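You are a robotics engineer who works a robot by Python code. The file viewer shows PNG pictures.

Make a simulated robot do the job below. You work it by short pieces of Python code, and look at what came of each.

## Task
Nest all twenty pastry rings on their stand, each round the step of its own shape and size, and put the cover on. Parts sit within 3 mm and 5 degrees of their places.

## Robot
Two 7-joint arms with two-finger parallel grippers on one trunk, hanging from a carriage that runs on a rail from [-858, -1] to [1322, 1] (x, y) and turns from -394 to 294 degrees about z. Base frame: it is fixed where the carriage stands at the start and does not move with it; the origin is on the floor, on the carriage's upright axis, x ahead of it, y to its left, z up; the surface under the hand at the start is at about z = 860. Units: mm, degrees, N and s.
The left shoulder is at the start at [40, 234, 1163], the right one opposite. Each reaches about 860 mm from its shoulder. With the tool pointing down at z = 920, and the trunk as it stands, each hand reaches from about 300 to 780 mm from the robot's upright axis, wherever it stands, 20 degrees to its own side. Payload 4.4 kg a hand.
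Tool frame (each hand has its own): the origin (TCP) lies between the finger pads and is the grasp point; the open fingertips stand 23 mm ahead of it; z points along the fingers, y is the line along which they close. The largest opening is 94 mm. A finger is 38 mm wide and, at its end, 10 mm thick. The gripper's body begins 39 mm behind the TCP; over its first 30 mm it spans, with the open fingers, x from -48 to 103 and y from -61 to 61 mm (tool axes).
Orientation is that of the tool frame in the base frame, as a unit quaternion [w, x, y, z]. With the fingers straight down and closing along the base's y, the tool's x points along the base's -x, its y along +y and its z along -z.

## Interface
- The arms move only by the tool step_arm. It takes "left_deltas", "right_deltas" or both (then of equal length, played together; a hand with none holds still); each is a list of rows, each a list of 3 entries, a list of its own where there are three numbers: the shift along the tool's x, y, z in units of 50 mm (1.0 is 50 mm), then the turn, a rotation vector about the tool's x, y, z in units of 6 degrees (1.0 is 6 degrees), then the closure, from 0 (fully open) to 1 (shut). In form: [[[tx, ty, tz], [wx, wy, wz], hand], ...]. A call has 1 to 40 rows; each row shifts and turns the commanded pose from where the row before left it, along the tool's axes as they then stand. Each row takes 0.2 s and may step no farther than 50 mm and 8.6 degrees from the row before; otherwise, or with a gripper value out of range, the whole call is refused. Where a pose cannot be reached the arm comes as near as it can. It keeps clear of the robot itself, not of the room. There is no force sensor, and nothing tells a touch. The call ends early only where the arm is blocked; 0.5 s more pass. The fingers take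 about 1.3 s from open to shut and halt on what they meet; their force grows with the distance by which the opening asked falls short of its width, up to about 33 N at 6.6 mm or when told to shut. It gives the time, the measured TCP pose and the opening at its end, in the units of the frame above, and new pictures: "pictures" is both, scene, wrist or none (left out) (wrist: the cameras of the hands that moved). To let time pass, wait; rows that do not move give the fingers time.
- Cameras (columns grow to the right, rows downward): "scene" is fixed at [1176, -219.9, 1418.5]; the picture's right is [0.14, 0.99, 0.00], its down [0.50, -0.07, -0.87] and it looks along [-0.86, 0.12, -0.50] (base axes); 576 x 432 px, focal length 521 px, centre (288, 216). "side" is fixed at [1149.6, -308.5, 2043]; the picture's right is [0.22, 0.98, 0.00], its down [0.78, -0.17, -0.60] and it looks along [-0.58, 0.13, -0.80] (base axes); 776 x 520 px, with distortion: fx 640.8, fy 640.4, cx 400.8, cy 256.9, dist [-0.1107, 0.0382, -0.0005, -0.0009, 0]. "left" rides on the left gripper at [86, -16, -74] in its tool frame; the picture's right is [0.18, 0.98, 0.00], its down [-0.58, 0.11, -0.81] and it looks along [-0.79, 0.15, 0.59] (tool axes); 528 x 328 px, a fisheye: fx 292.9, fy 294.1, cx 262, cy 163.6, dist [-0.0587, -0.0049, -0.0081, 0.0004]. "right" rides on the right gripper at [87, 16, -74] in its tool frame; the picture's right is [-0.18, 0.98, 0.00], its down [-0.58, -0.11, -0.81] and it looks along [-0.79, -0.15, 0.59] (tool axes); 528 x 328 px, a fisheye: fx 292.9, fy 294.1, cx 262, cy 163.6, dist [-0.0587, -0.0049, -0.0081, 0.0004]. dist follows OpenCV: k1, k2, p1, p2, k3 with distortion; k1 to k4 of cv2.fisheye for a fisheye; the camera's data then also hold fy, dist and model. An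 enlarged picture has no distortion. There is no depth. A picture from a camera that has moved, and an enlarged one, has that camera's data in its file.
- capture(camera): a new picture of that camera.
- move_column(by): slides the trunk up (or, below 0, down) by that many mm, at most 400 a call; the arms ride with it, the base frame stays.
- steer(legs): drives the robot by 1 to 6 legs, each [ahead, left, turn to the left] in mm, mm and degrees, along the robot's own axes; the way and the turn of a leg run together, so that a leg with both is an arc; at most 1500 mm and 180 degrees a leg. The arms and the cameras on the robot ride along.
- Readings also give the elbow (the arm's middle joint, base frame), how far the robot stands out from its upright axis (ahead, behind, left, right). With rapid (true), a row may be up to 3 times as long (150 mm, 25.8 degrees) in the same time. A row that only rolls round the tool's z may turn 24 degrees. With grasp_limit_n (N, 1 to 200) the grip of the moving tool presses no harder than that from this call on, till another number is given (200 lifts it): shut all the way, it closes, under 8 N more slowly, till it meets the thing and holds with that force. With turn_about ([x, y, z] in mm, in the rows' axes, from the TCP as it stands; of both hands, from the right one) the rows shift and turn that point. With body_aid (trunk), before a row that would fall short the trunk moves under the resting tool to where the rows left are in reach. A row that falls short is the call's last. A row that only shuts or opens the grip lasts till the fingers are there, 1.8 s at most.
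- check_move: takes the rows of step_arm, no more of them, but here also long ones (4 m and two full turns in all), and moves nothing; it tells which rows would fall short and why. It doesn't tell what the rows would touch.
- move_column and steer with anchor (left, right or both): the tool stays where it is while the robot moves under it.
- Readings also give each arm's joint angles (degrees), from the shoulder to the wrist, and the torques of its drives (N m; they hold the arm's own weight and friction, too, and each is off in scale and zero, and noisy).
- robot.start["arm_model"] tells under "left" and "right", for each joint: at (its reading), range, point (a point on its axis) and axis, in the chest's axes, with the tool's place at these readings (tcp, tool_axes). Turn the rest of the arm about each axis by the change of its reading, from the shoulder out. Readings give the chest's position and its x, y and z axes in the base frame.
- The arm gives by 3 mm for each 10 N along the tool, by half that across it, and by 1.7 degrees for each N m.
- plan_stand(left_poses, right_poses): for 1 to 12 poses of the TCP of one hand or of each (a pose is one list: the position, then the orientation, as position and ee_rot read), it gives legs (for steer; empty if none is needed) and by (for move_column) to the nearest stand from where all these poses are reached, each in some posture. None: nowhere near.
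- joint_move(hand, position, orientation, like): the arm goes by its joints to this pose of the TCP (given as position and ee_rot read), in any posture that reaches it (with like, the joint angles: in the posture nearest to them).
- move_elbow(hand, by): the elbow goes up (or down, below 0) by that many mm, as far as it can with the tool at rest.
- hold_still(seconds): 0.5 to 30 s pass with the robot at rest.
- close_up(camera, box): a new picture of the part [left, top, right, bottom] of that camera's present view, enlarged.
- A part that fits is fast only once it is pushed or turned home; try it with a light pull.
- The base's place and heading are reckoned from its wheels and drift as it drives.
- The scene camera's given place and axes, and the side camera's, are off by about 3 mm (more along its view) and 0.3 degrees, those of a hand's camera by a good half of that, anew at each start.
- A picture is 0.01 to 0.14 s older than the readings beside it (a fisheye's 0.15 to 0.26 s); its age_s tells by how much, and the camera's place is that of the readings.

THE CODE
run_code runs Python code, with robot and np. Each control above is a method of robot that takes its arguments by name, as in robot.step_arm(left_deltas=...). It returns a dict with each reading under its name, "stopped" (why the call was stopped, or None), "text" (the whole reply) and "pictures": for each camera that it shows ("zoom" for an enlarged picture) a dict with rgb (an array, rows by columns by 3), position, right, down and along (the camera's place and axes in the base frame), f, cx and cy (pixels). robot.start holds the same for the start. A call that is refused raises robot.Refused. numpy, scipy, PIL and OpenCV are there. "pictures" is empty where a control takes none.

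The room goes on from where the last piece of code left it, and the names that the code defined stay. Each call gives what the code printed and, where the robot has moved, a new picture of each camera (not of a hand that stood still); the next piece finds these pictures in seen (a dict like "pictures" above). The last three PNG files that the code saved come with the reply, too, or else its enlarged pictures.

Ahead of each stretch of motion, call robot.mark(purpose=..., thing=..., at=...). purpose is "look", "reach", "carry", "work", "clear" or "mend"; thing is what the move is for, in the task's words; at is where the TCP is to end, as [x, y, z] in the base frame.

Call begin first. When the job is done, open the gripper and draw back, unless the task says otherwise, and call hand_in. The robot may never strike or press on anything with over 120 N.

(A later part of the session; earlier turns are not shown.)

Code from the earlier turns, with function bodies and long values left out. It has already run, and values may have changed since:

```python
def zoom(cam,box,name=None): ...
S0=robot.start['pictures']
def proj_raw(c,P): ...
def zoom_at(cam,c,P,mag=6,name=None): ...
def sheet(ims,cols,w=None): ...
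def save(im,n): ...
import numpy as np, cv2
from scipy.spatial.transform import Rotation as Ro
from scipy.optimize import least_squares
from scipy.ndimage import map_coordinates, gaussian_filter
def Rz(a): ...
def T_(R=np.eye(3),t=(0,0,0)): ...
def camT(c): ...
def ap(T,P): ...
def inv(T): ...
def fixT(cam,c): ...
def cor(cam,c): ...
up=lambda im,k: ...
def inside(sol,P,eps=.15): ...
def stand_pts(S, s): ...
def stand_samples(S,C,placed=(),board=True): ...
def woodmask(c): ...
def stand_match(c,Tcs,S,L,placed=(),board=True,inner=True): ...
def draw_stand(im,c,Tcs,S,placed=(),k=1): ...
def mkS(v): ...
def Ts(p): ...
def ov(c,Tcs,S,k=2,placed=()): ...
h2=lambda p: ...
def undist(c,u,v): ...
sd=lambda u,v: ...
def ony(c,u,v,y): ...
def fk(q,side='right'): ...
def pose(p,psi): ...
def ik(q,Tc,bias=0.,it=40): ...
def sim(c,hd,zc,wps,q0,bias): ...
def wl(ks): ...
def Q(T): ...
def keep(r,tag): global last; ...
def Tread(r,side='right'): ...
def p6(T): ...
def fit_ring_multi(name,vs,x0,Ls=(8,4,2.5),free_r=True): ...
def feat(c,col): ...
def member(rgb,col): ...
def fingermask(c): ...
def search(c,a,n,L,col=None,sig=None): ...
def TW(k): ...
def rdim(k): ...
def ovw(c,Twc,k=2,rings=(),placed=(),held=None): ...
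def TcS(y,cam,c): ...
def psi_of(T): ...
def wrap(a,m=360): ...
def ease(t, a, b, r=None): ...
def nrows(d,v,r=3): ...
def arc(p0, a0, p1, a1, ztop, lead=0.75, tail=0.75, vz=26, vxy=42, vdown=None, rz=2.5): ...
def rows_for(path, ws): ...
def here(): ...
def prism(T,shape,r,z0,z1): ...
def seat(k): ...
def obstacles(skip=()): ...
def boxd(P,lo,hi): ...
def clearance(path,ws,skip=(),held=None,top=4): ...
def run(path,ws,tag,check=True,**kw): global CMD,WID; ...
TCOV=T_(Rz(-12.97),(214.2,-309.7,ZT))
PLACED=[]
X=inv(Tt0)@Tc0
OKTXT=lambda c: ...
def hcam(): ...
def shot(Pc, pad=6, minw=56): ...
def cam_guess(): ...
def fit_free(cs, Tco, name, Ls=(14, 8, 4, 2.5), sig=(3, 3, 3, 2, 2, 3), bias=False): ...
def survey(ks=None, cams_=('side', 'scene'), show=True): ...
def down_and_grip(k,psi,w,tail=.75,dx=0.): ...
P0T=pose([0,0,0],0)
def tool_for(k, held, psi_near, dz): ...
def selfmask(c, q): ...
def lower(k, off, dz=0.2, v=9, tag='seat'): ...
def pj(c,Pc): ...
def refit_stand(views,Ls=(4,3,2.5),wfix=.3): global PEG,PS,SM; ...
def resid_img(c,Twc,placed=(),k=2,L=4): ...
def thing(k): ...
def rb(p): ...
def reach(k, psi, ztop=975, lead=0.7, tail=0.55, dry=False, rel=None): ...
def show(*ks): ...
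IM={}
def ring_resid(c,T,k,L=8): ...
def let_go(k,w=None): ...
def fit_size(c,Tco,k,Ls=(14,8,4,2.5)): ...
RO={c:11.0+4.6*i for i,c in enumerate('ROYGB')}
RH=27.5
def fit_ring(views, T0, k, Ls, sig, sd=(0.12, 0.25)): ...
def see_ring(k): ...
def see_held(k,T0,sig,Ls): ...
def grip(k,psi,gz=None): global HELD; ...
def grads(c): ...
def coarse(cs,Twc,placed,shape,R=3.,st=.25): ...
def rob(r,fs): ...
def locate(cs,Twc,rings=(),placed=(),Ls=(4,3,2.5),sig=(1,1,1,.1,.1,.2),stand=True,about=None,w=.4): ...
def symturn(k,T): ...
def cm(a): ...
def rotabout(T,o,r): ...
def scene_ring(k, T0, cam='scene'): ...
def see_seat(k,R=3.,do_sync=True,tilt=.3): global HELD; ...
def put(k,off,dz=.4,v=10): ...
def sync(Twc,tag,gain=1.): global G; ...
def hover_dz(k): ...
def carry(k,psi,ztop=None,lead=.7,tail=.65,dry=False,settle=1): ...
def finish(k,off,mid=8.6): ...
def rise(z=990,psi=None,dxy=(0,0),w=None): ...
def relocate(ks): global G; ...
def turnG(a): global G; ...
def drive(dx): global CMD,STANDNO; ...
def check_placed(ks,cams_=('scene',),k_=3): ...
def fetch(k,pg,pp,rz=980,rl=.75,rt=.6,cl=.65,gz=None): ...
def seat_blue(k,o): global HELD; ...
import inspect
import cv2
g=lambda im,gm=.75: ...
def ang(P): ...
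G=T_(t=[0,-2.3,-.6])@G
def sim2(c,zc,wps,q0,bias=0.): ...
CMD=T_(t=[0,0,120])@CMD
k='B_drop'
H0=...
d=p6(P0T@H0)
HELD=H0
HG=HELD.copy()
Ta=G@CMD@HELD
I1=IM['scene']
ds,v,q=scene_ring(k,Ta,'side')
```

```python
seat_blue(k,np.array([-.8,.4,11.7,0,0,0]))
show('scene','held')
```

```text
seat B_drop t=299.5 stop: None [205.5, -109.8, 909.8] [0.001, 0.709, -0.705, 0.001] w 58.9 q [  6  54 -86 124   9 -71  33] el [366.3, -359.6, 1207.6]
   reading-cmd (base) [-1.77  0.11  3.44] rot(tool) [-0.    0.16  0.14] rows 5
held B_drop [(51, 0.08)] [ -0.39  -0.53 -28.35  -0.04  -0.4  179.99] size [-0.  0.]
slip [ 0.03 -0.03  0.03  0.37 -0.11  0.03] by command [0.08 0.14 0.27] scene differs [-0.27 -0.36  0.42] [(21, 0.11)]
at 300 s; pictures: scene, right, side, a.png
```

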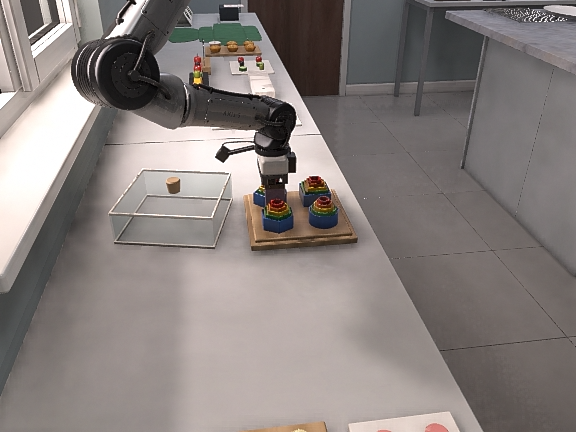

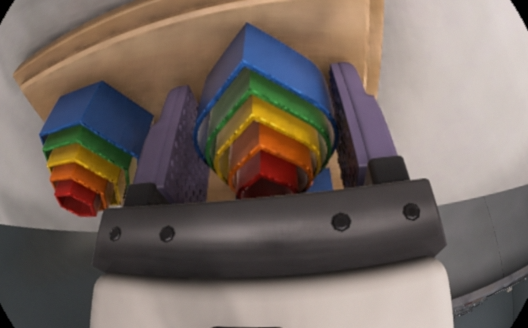

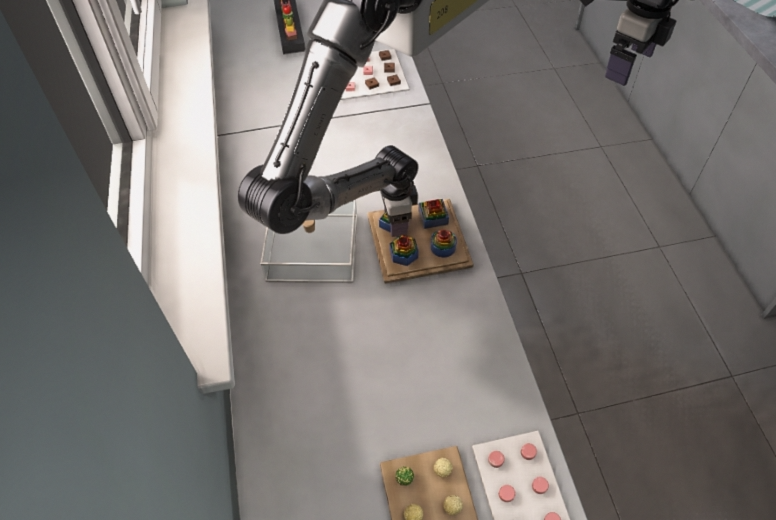

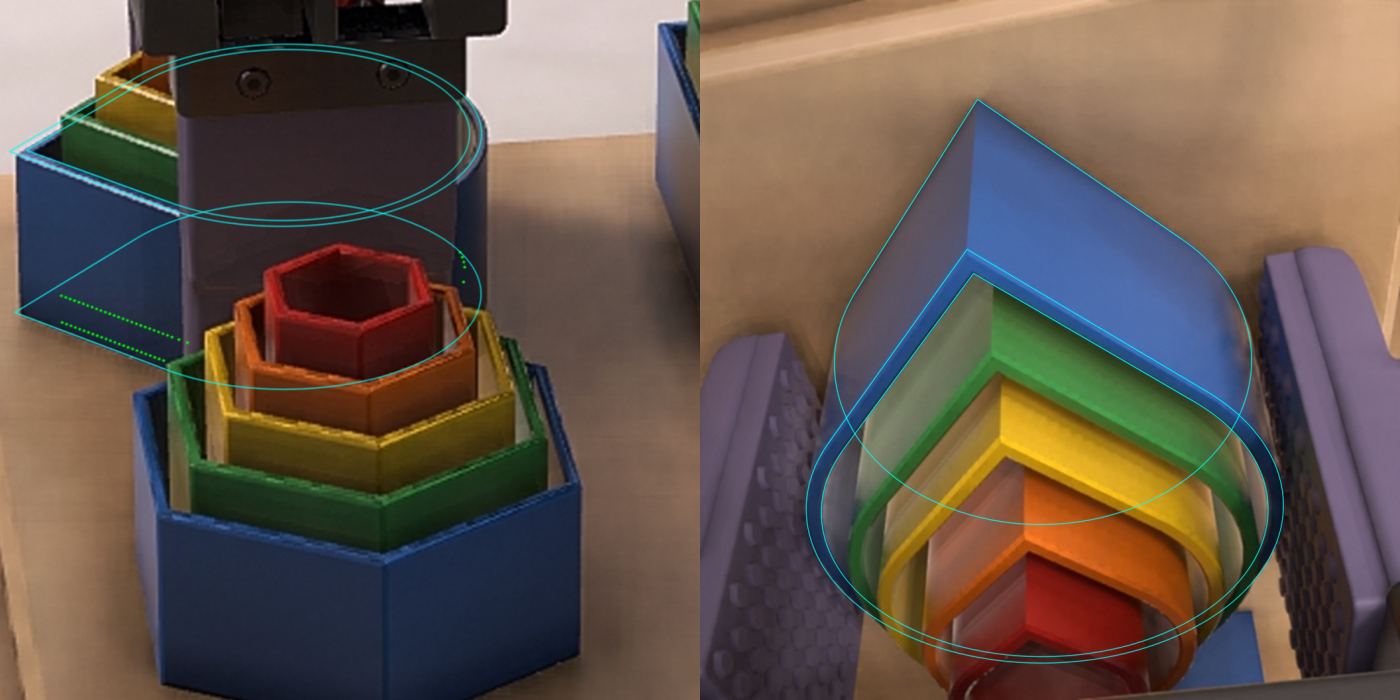

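```python
p0,a0=here()
print(clearance(np.array([[*p0,a0],[*(p0+[0,0,90]),a0]]),np.array([70.,70.])))
let_go(k,w=2*RO['B']+12)
q0=np.array(last['right_joint angles']);c=last['chest position']
print(c,TCOV)
for zc in (1540,):
    sim2(c[0],zc,[('up',(205,-110,1000),90),('over',(214,-310,1000),77),('grip',(214,-310,956),77),('lift',(214,-310,1042),77),('mid',(232,-187,1042),83),('hover',(249,-65,1042),90),('seat',(249,-65,970),90),('away',(249,-65,1060),90)],q0)
```

```text
[('board', (5.9, 'tip', 0.5)), ('peg_drop', (7.8, 'tip', 0.5)), ('B_hex', (8.8, 'finger', 0.5)), ('G_drop', (9.7, 'tip', 0.5))]
open B_drop t=300.3 stop: None [205.8, -110.3, 909.3] [0.001, 0.709, -0.705, 0.001] w 70.6 q [  6  54 -86 124   9 -71  33] el [368.1, -363.3, 1206.7]
   reading-cmd (base) [-1.47 -0.39  2.94] rot(tool) [-0.    0.16  0.14] rows 1
[-11.2, 0.6, 1451.1] [[   0.97    0.22    0.    214.2 ]
 [  -0.22    0.97    0.   -309.7 ]
 [   0.      0.      1.    861.67]
 [   0.      0.      0.      1.  ]]
      up [  6  54 -86 125  10 -71  33] err 0.0 elbow [ 364. -363. 1295.]
    over [-12  75 -87 119 -12 -45  59] err 0.0 elbow [ 368. -450. 1415.]
    grip [-11  69 -86 111 -11 -42  58] err 0.0 elbow [ 356. -442. 1382.]
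    lift [-12  80 -87 127 -13 -47  60] err 0.0 elbow [ 378. -455. 1447.]
     mid [  0  69 -83 132   7 -63  40] err 0.0 elbow [ 380. -421. 1378.]
   hover [ 12  54 -81 129  20 -78  28] err 0.0 elbow [ 388. -345. 1301.]
    seat [ 11  49 -82 116  18 -69  27] err 0.0 elbow [ 372. -331. 1277.]
    away [ 13  55 -80 133  21 -80  29] err 0.0 elbow [ 392. -347. 1306.]
at 300 s; pictures: scene, right, side
```

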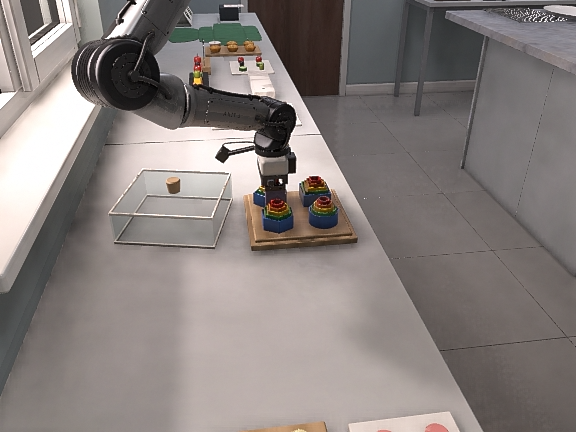

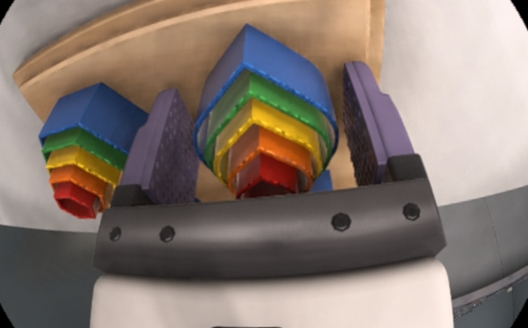

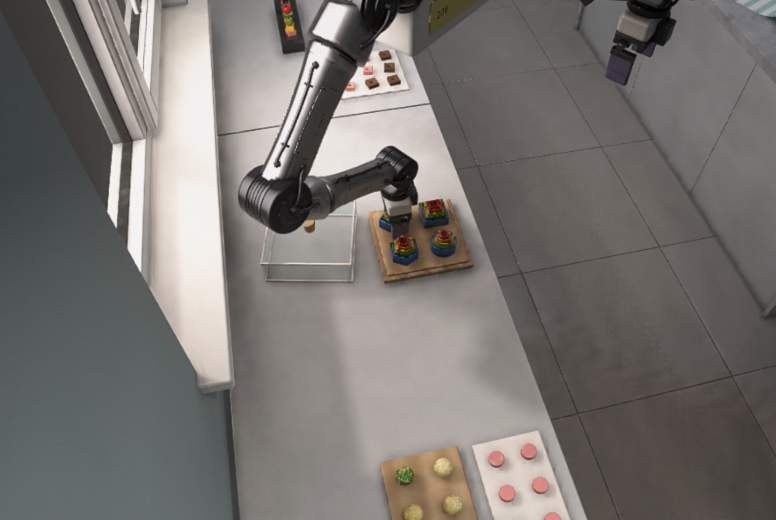

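```python
p0,a0=here()
robot.mark(purpose='clear',thing=thing('B_drop'),at=rb(p0+[0,0,90]))
r=keep(robot.move_column(by=90),'column');assert not r['stopped'],r['text']
CMD=T_(t=[0,0,90])@CMD;print(r['chest position'],Tread(r)[:3,3]-CMD[:3,3])
p0,a0=here();KN=np.array([214.2,-309.7,956.5])
path=arc(p0,a0,KN+[0,0,32],77.03,p0[2],lead=0,tail=.3)
print(np.round(path,1));ws=np.full(len(path),52.)
cl=clearance(path,ws);print(cl)
```

```text
column t=302.0 stop: None [206.4, -110.4, 998.5] [0.001, 0.709, -0.705, 0.001] w 70.6 q [  6  54 -87 124   9 -71  34] el [367.7, -363.4, 1295.9]
[-10.3, -1.4, 1539.4] [-0.87 -0.49  2.14]
[[ 202.9 -111.7 1001.6   90. ]
 [ 204.  -129.7 1001.6   88.4]
 [ 205.9 -164.1 1001.6   86.2]
 [ 208.2 -203.6 1001.6   84. ]
 [ 210.4 -243.  1001.6   81.9]
 [ 212.5 -280.2 1001.6   79.7]
 [ 213.8 -303.5 1001.2   77.7]
 [ 214.2 -309.6  993.    77. ]
 [ 214.2 -309.7  988.5   77. ]]
[('knob', (14.5, 'tip', 9.0)), ('cover', (35.0, 'tip', 9.0)), ('R_drop', (46.2, 'tip', 2.0)), ('O_drop', (50.9, 'tip', 2.0))]
at 302 s; pictures: scene, right, left, side
```

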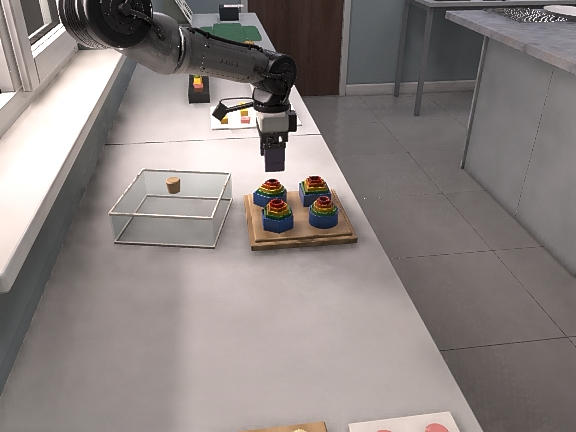

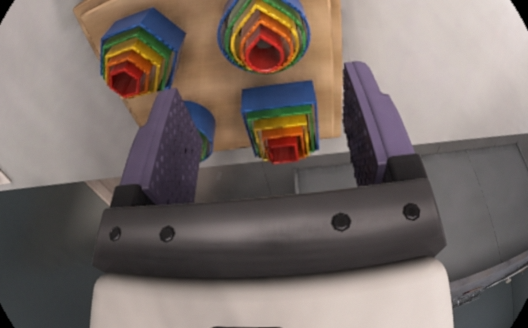

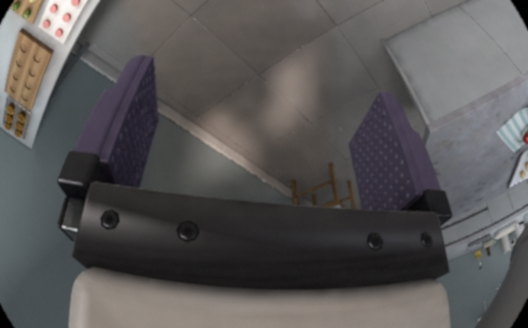

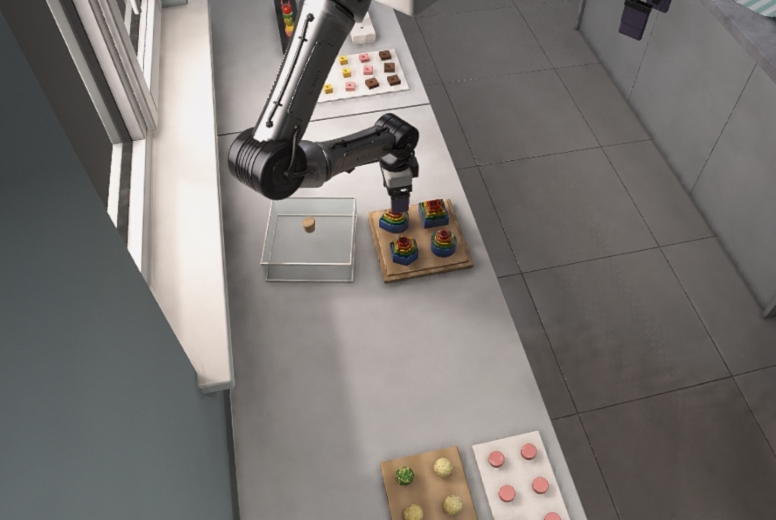

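```python
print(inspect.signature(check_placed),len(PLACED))
ims=[]
for cam in ('scene','side'):
    for s in ('hex','drop','sq','round'):
        P=prism(seat('B_'+s),s,RO['B']+5,-2,56)
        c=zoom_at(cam,S0[cam],P);im=up(c['rgb'],2).copy();Tw=fixT(cam,c)
        for col in 'ROYGB':
            kk=col+'_'+s
            o=ap(inv(Tw)@seat(kk),prism(np.eye(4),s,RO[col],RH,RH));u=pj(c,o)*2+.5
            for p in u[::3]: cv2.circle(im,(int(round(p[0])),int(round(p[1]))),2,(255,255,255),-1)
        ims.append(im)
save(sheet(ims[:4],2,750),'a');save(sheet(ims[4:],2,750),'b')
```

```text
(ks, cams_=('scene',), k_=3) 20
at 302 s; pictures: a.png, b.png
```

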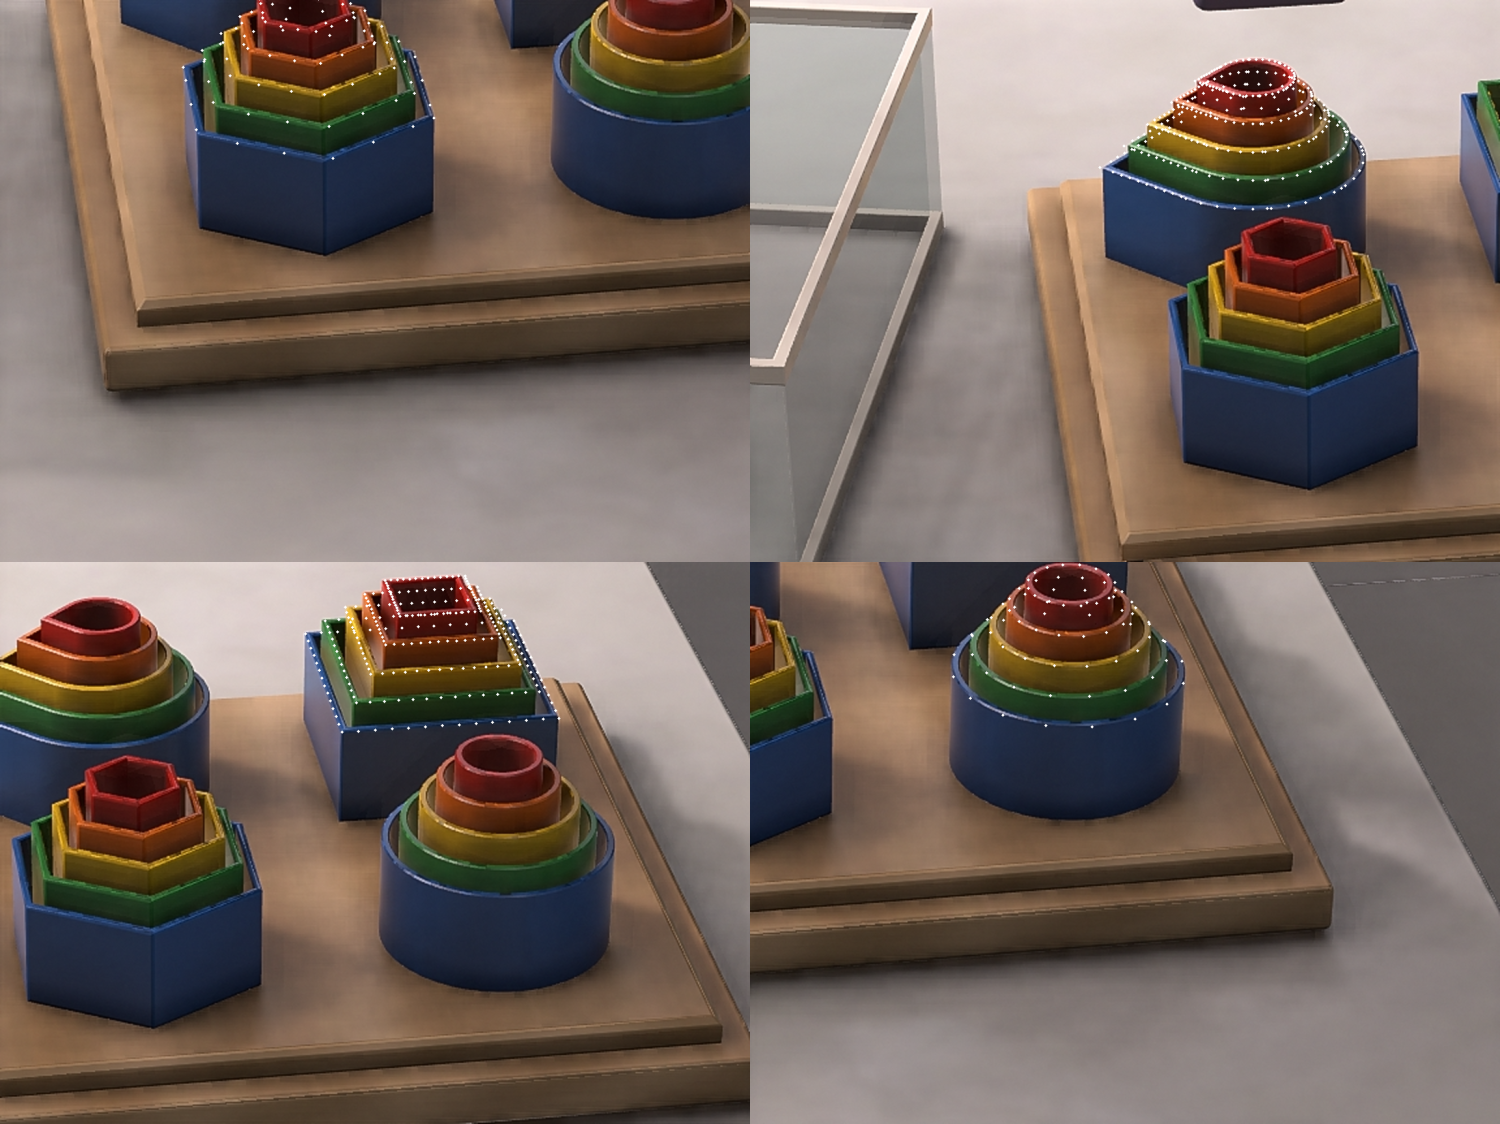

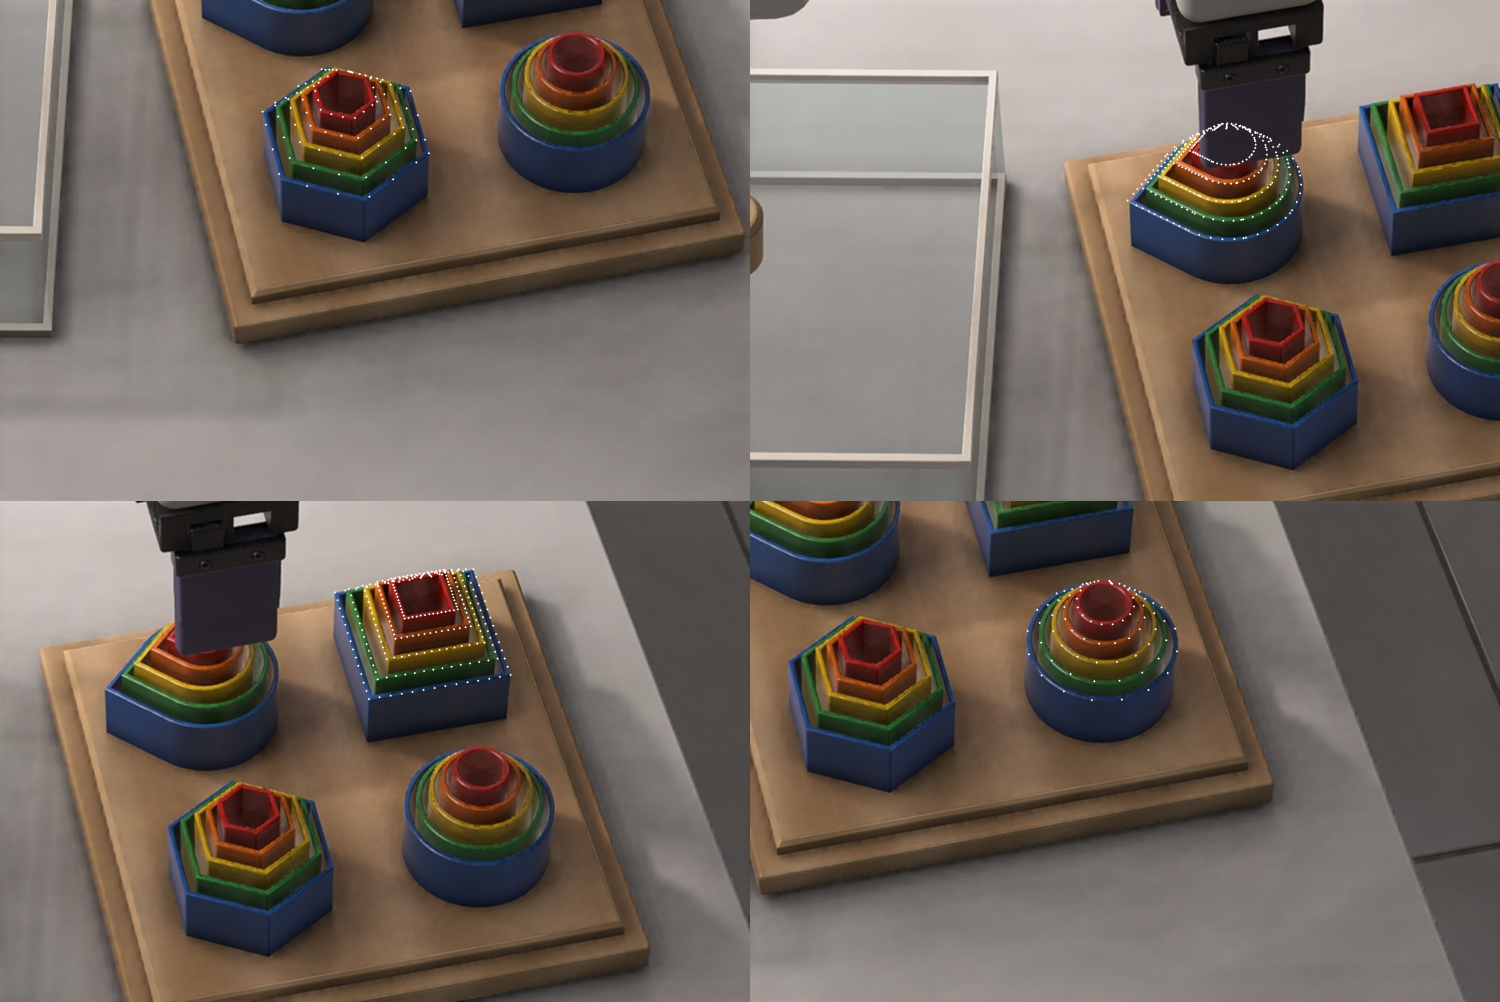

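```python
CV=dict(h=98.6,w=4.,H=68.8,t=4.)
def cov_edges(m=None):
    m=m or CV;h,w,H,t=m['h'],m['w'],m['H'],m['t'];E=[]
    for i in range(4):
        R=Rz(90*i)
        for z0,z1,nm in((0,t,'b'),(H-t,H,'t')):
            # strip section corners: (radius,z) with the normals of the two faces that meet there
            for r_,z_,n1,n2 in((h,z1,(1,0,0),(0,0,1)),(h,z0,(1,0,0),(0,0,-1)),(h-w,z1,(-1,0,0),(0,0,1)),(h-w,z0,(-1,0,0),(0,0,-1))):
                E.append((R@[r_,-r_,z_],R@[r_,r_,z_],R@n1,R@n2,nm,i))
    return E
def cov_draw(c,Tcc,kk=2,m=None,im=None,col=(0,255,255),only=None):
    im=up(c['rgb'],kk).copy() if im is None else im;C=inv(Tcc)[:3,3]
    for a,b,n1,n2,nm,i in cov_edges(m):
        if only and nm not in only: continue
        v=C-(a+b)/2
        if n1@v<0 and n2@v<0: continue
        P=ap(Tcc,a+(b-a)*np.linspace(0,1,80)[:,None]);P=P[P[:,2]>10]
        for p in pj(c,P)*kk+(kk-1)/2:
            if 0<=p[0]<im.shape[1] and 0<=p[1]<im.shape[0]: cv2.circle(im,(int(round(p[0])),int(round(p[1]))),1,col,-1)
    return im
def zoom_box(cam,Pw,half):
    c0=S0[cam];u=proj_raw(c0,ap(inv(camT(c0)),np.atleast_2d(Pw)))[0]
    W,Hh=c0['rgb'].shape[1::-1];hw,hh=half,half*Hh/W
    return zoom(cam,[float(u[0]-hw),float(u[1]-hh),float(u[0]+hw),float(u[1]+hh)])
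ims=[];CVIEWS=[]
for cam,half in(('scene',48),('side',64)):
    for p in([0,-60,30],[0,60,30]) if cam=='scene' else ([0,0,30],):
        c=zoom_box(cam,ap(TCOV,np.array([p],float))[0],half);Tw=fixT(cam,c);CVIEWS.append((c,Tw))
        ims.append(cov_draw(c,inv(Tw)@TCOV,3))
save(ims[0],'a');save(ims[1],'b');save(ims[2],'c')
```

```text
Traceback (most recent call last):
  File "code107", line 28, in <module>
    c=zoom_box(cam,ap(TCOV,np.array([p],float))[0],half);Tw=fixT(cam,c);CVIEWS.append((c,Tw))
  File "code107", line 24, in zoom_box
    return zoom(cam,[float(u[0]-hw),float(u[1]-hh),float(u[0]+hw),float(u[1]+hh)])
  File "code2", line 5, in zoom
    r=robot.close_up(camera=cam,box=box)
Refused: -152.1345886127859 is not a number from 0 to 520
at 302 s; pictures: 815_zoom.png, 816_zoom.png
```

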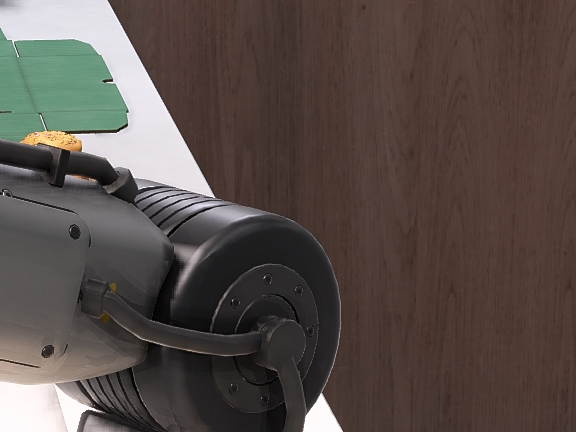

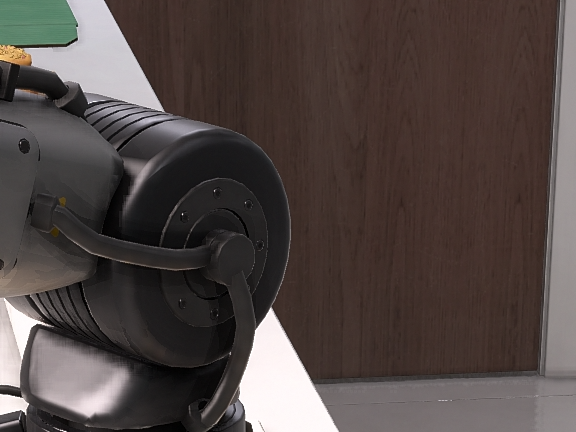

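```python
def zoom_box(cam,Pw,half):
    c0=S0[cam];u=np.atleast_2d(proj_raw(c0,np.atleast_2d(Pw)))[0]
    W,Hh=c0['rgb'].shape[1::-1];hw,hh=half,half*Hh/W
    return zoom(cam,[float(u[0]-hw),float(u[1]-hh),float(u[0]+hw),float(u[1]+hh)])
ims=[];CVIEWS=[]
for cam,half in(('scene',56),('side',72)):
    for p in([20,-45,30],[20,45,30]) if cam=='scene' else ([0,0,30],):
        c=zoom_box(cam,ap(TCOV,np.array([p],float))[0],half);Tw=fixT(cam,c);CVIEWS.append((c,Tw))
        ims.append(cov_draw(c,inv(Tw)@TCOV,3))
save(ims[0],'a');save(ims[1],'b');save(ims[2][:,300:-300],'c')
```

```text
at 302 s; pictures: a.png, b.png, c.png
```

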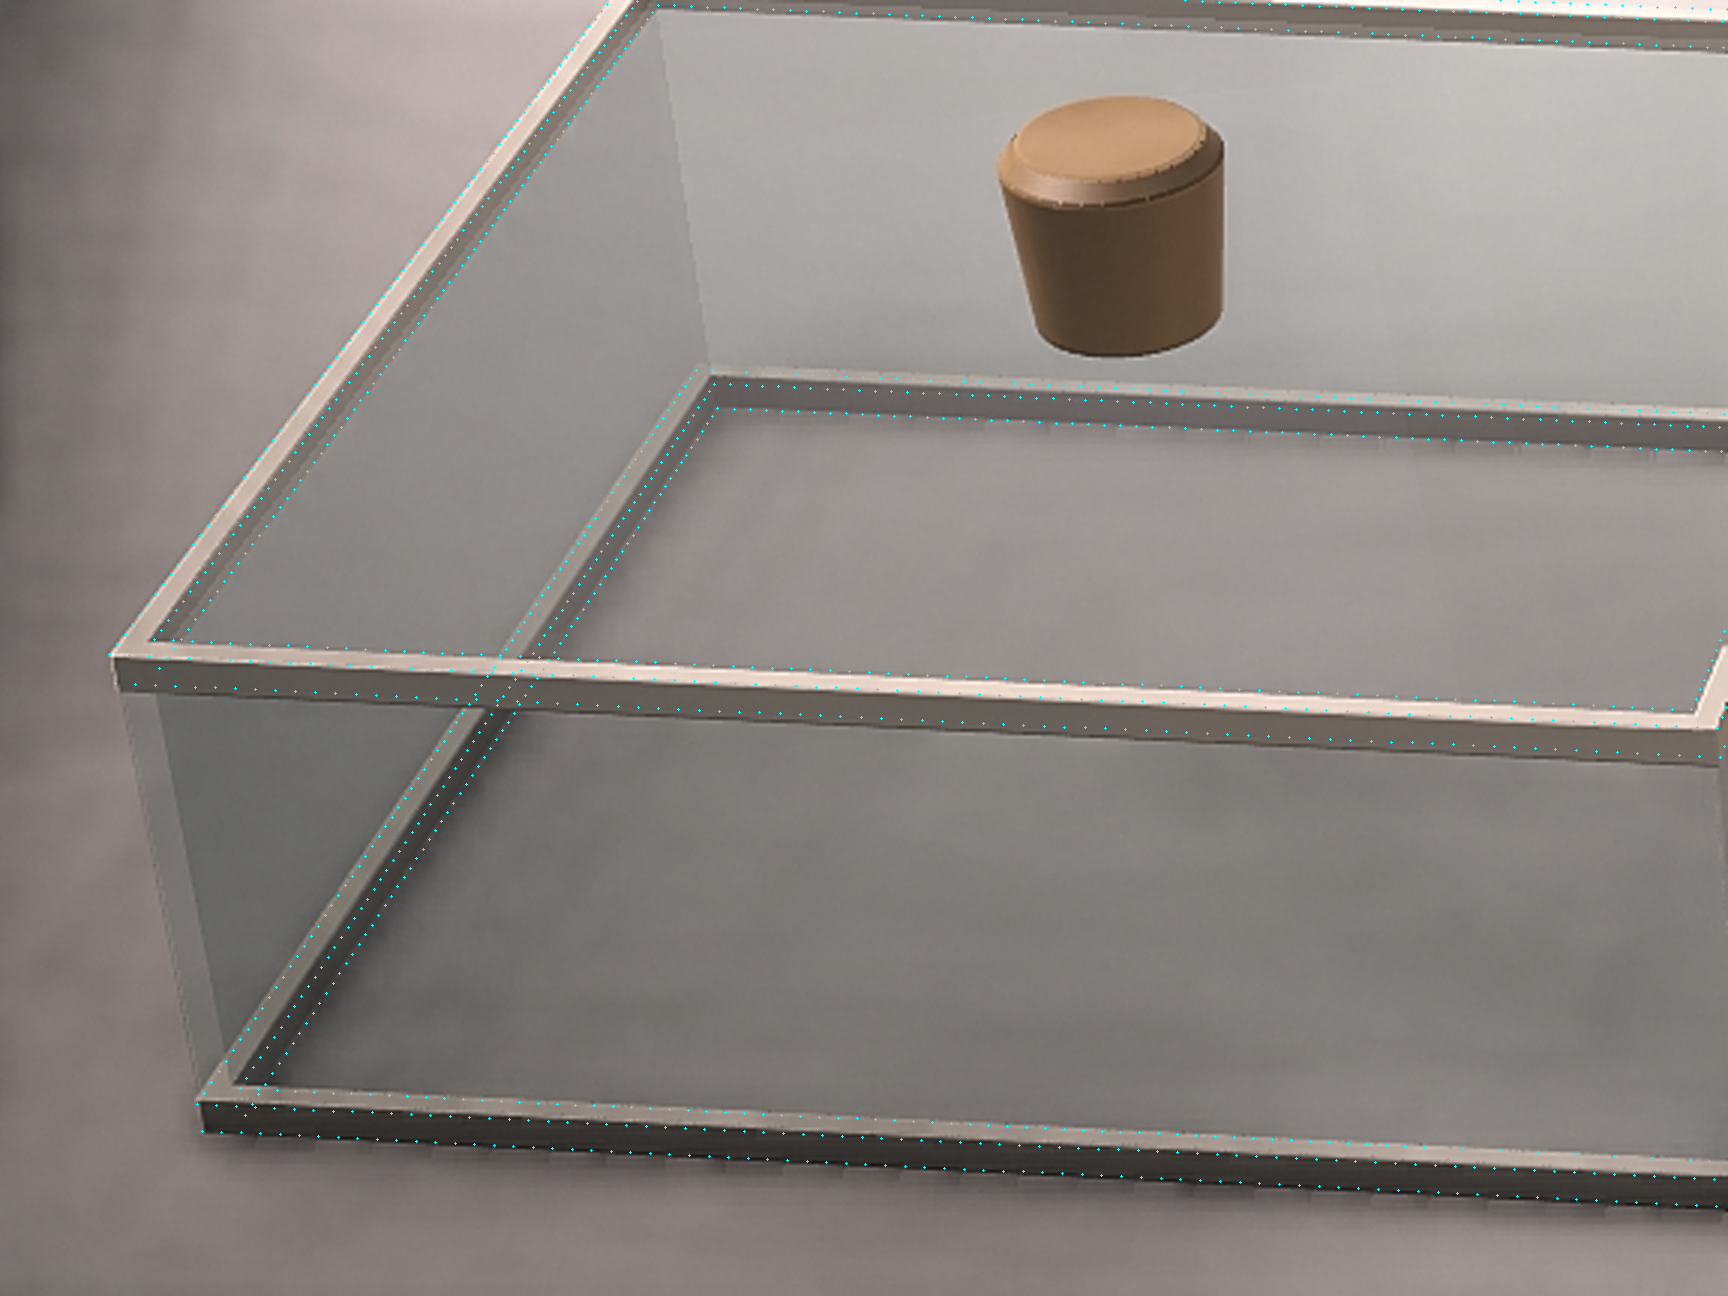

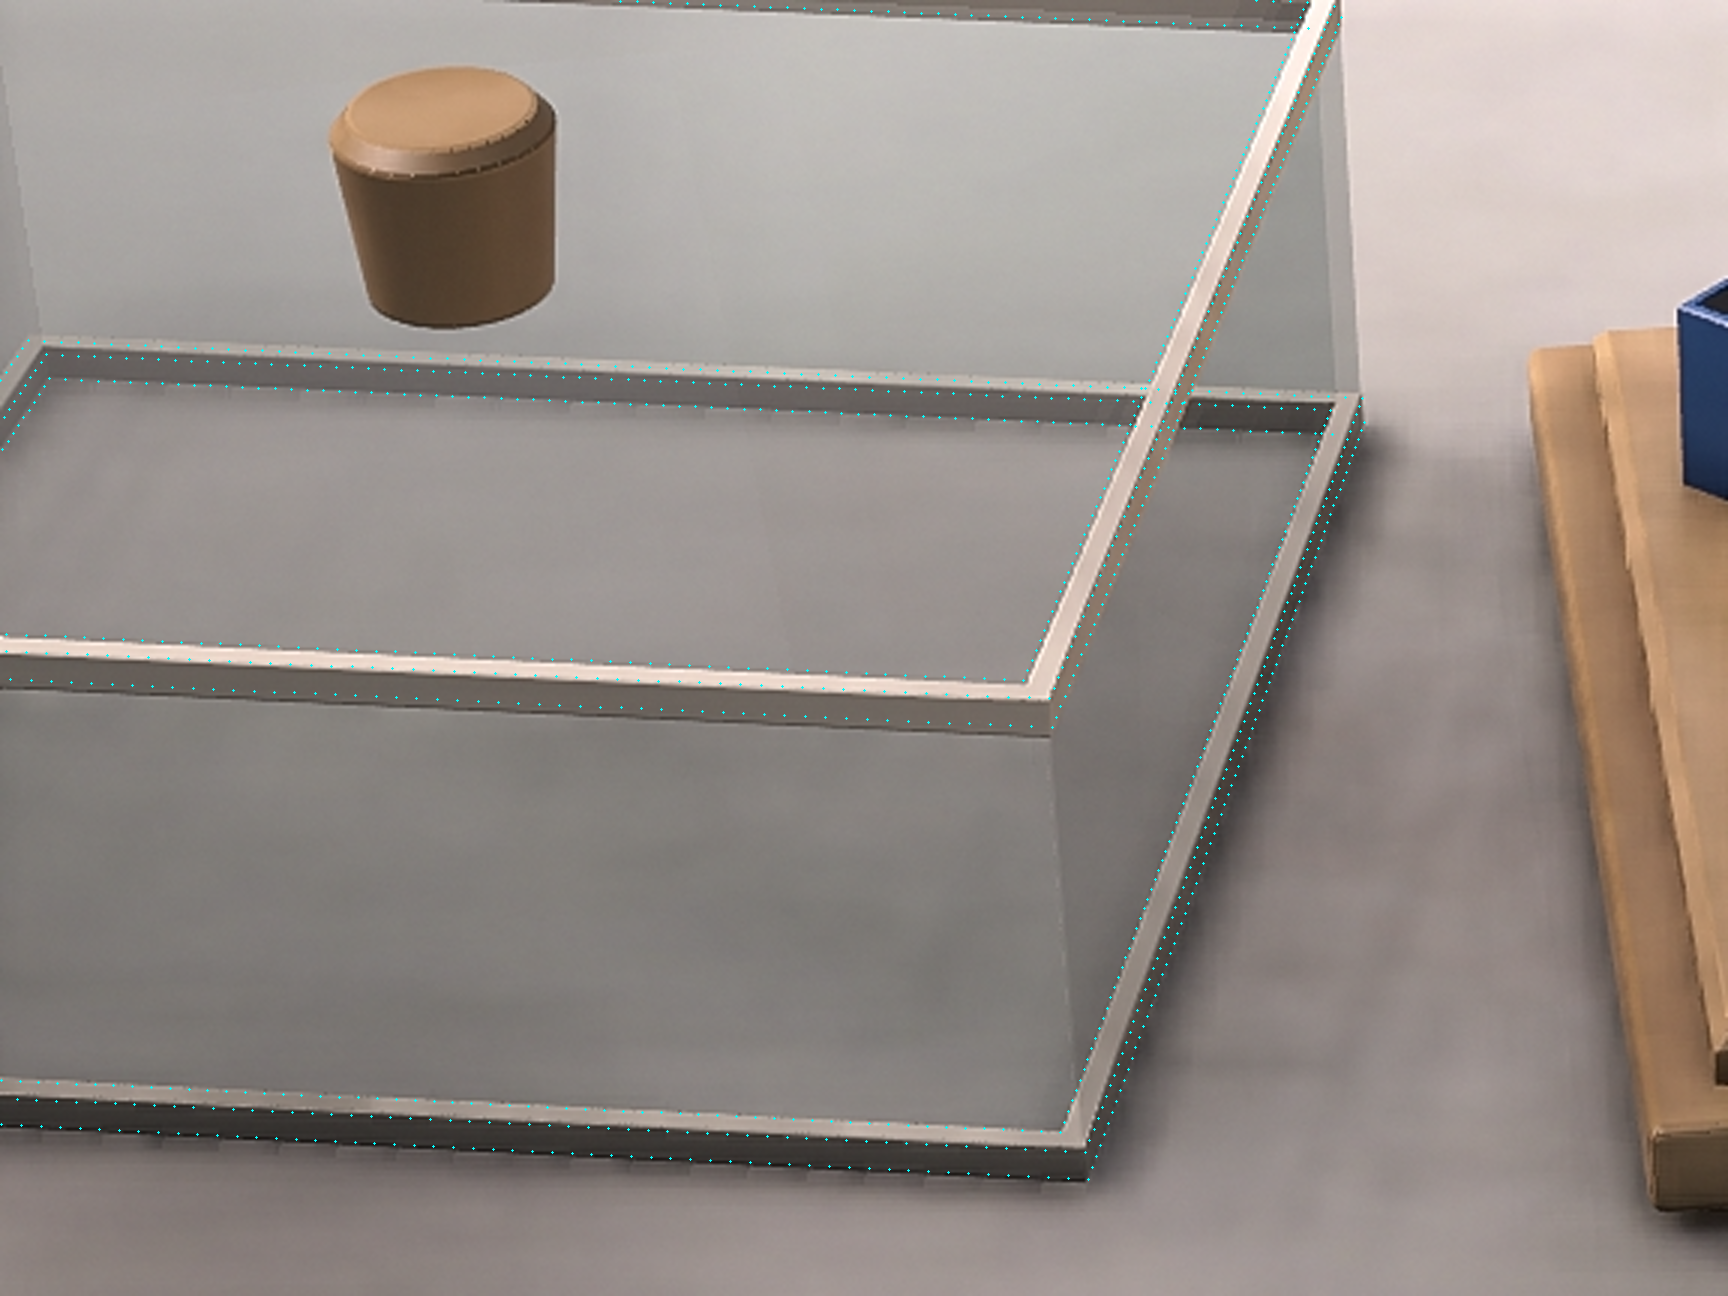

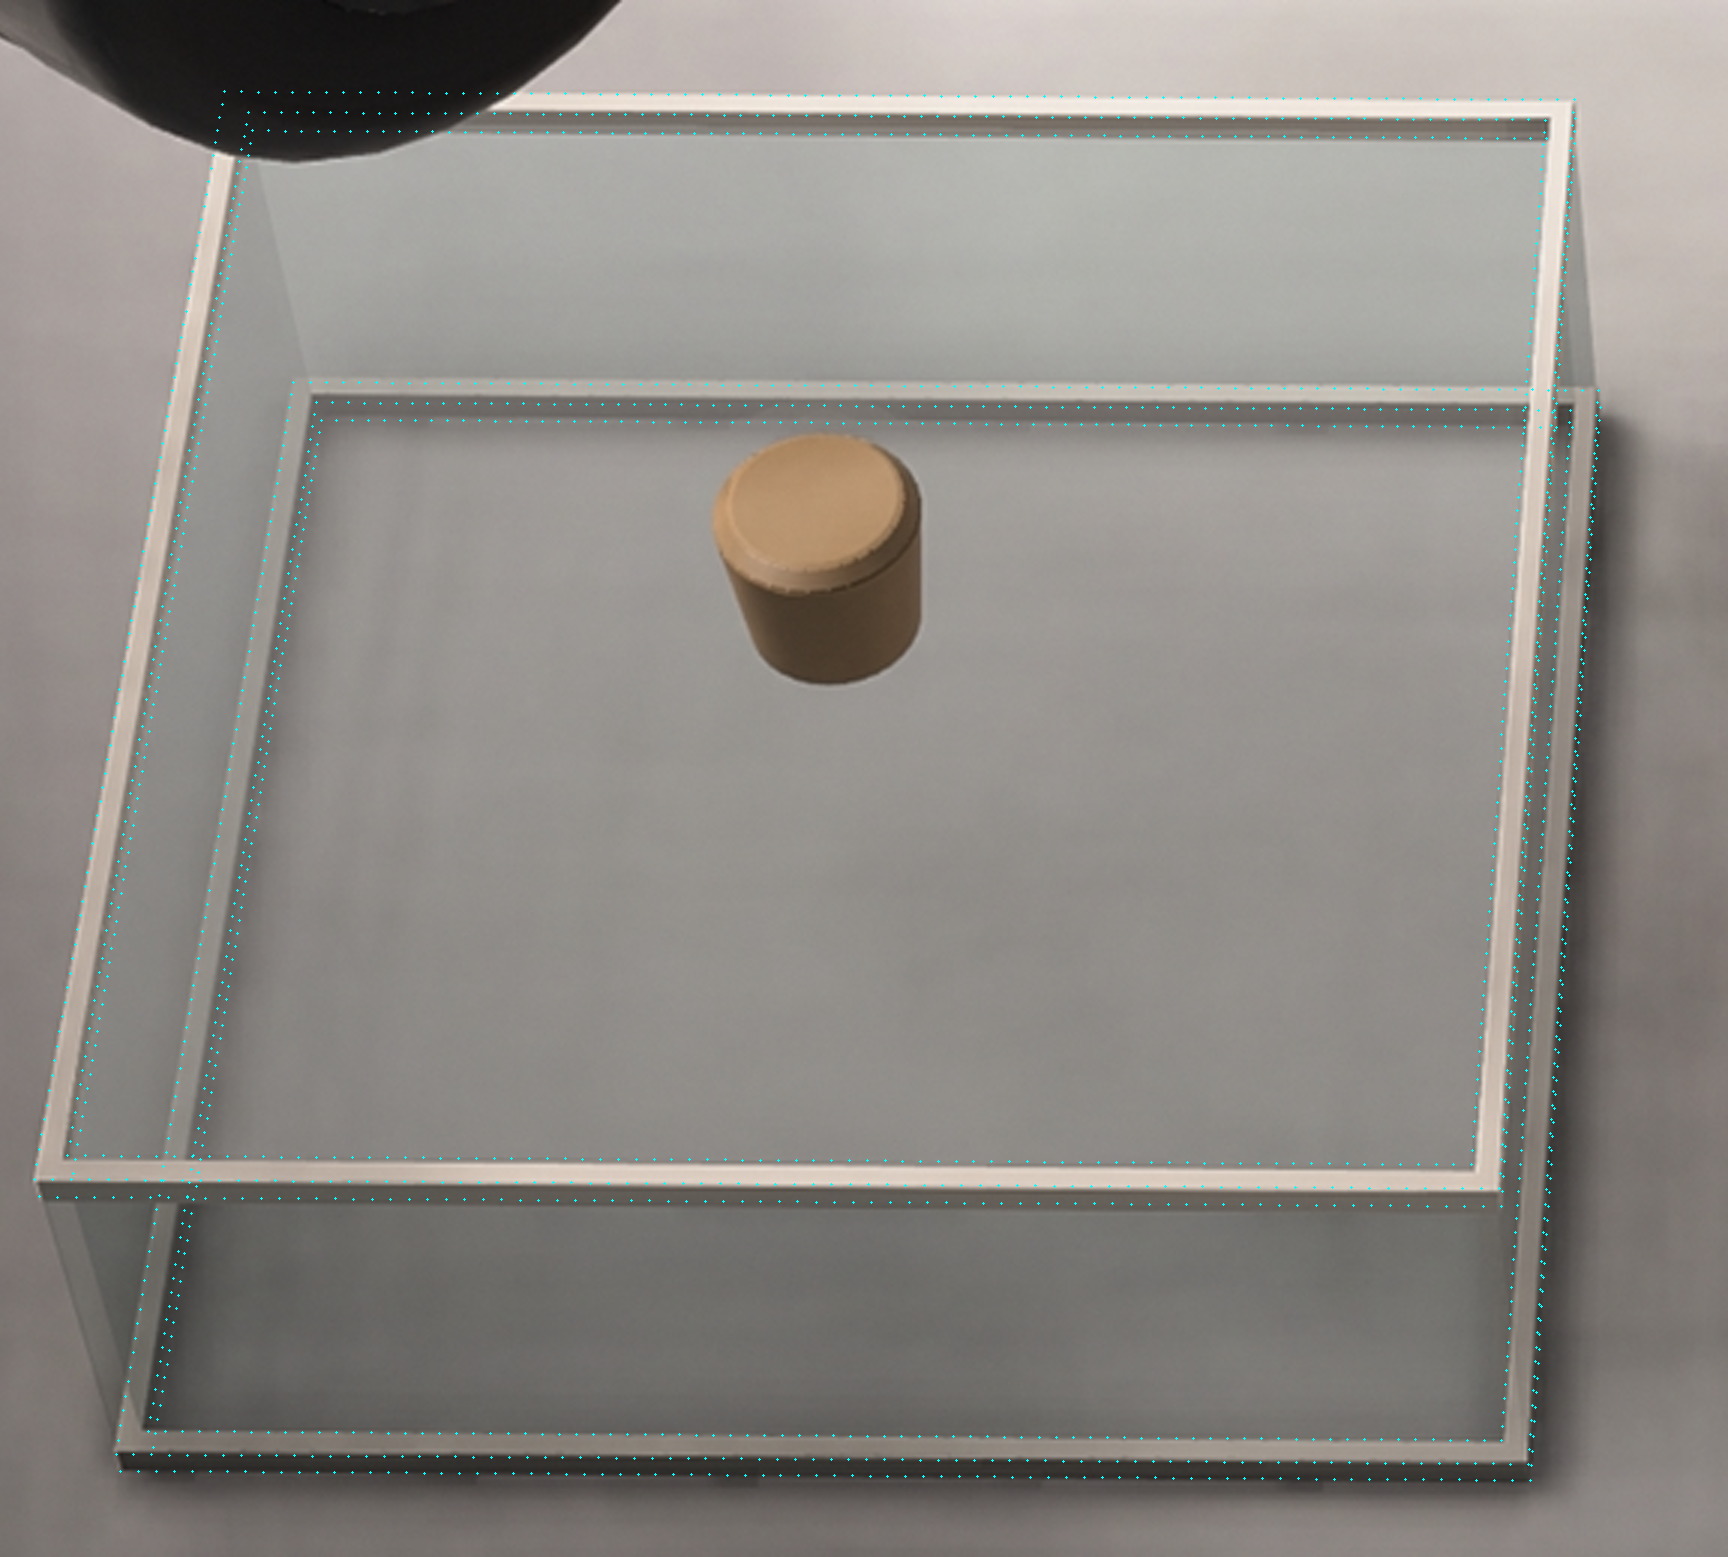

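```python
def grey(c):
    if '_g' not in c: c['_g']=gaussian_filter(np.log(c['rgb'].astype(float).mean(2)+12),.7)
    return c['_g']
def cov_samples(c,Tcc,m,only=None,n=60):
    C=inv(Tcc)[:3,3];Hh,W=c['rgb'].shape[:2];out=[]
    for j,(a,b,n1,n2,nm,i) in enumerate(cov_edges(m)):
        if only and nm not in only: continue
        v=C-(a+b)/2
        if n1@v<0 and n2@v<0: continue
        if j%8==1 and n1@v>0 and n2@v<0 and ONTABLE: continue   # contact line, blurred by shadow
        if j%8==3 and ONTABLE: continue
        s=np.linspace(.04,.96,n);P=ap(Tcc,a+(b-a)*s[:,None]);ok=P[:,2]>20
        if ok.sum()<2: continue
        s=s[ok];u=pj(c,P[ok]);t=pj(c,ap(Tcc,a+(b-a)*(s[:,None]+.002)))-u;t/=np.linalg.norm(t,axis=1)[:,None]
        ok=(u[:,0]>8)&(u[:,0]<W-9)&(u[:,1]>8)&(u[:,1]<Hh-9)
        if ok.any(): out.append((j,s[ok],u[ok],np.c_[-t[ok,1],t[ok,0]],c['f']/P[:,2].mean()))
    return out
def cov_match(c,Tcc,m,Lmm,only=None):
    g_=grey(c);M=[]
    for j,s,u,nv,pxmm in cov_samples(c,Tcc,m,only):
        L=max(1.5,Lmm*pxmm);d=np.arange(-L-.5,L+.51,.25);tv=np.c_[nv[:,1],-nv[:,0]];pr=0
        for w_ in(-3,-1.5,0,1.5,3):
            Pp=u[:,None]+w_*tv[:,None]+d[None,:,None]*nv[:,None];pr=pr+map_coordinates(g_,[Pp[...,1],Pp[...,0]],order=1,mode='nearest')/5
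        gr=np.abs(pr[:,4:]-pr[:,:-4]);dd=d[2:-2];i=(gr*np.exp(-.5*(dd/L)**2)).argmax(1);ar=np.arange(len(i))
        ok=(i>0)&(i<len(dd)-1)&(gr[ar,i]>.03);i=np.clip(i,1,len(dd)-2)
        a_,b_,c_=gr[ar,i-1],gr[ar,i],gr[ar,i+1];ok&=(b_>=a_)&(b_>=c_);e=dd[i]+.25*np.clip(.5*(a_-c_)/(a_-2*b_+c_-1e-9),-1,1)
        if ok.any(): M.append((j,s[ok],(u+nv*e[:,None])[ok],nv[ok],pxmm))
    return M
def mv(T,x): return T_(t=T[:3,3]+x[:3])@T_(Ro.from_rotvec(np.radians(x[3:6])).as_matrix()@T[:3,:3])
def cov_fit(views,T0,sig,Ls=(1.2,.8,.5,.4),dims=False,only=None):
    x=np.zeros(10);ks=('h','w','H','t');sig=np.r_[sig,[1.]*4 if dims else [1e-3]*4]
    mod=lambda x:{a:CV[a]+x[6+i] for i,a in enumerate(ks)}
    for L in Ls:
        Ms=[cov_match(c,inv(Tw)@mv(T0,x),mod(x),L,only) for c,Tw in views]
        def f(x):
            E=cov_edges(mod(x));T=mv(T0,x);r=[]
            for (c,Tw),M in zip(views,Ms):
                for j,s,u,nv,pxmm in M:
                    a,b=E[j][:2];r.append(((pj(c,ap(inv(Tw)@T,a+(b-a)*s[:,None]))-u)*nv).sum(1)/pxmm/.15)
            r=np.concatenate(r);return np.r_[np.sign(r)*np.sqrt(np.log1p(r*r))*.4,x/sig]
        x=least_squares(f,x,x_scale=sig).x
    r=f(x)[:-10]/.4;return mv(T0,x),mod(x),x,(len(r),round(float(np.median(np.sqrt(np.expm1(r*r))))*.15,3))
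ONTABLE=True
CV=dict(h=98.4,w=3.3,H=68.8,t=5.)
T1,m,x,q=cov_fit(CVIEWS,TCOV,[2,2,.3,.05,.05,1],dims=True);print(p6(T1),m,q)
for v in (CVIEWS[:2],CVIEWS[2:]):
    CVs=CV;CV=m;T2,_,x,q=cov_fit(v,T1,[2,2,.01,.01,.01,1]);print(x[:6],q);CV=CVs
CV=m;TCOV=T1
save(cov_draw(CVIEWS[1][0],inv(CVIEWS[1][1])@TCOV,3),'a')
```

```text
[ 214.16 -309.89  861.32    0.      0.08  -13.04] {'h': np.float64(98.56352737186533), 'w': np.float64(3.316976602926003), 'H': np.float64(69.05649552817476), 't': np.float64(5.08734320700614)} (1939, 0.07)
[ 0.    0.01 -0.    0.   -0.   -0.  ] (1071, 0.063)
[-0.   -0.01  0.   -0.    0.   -0.  ] (870, 0.077)
at 302 s; pictures: a.png
```

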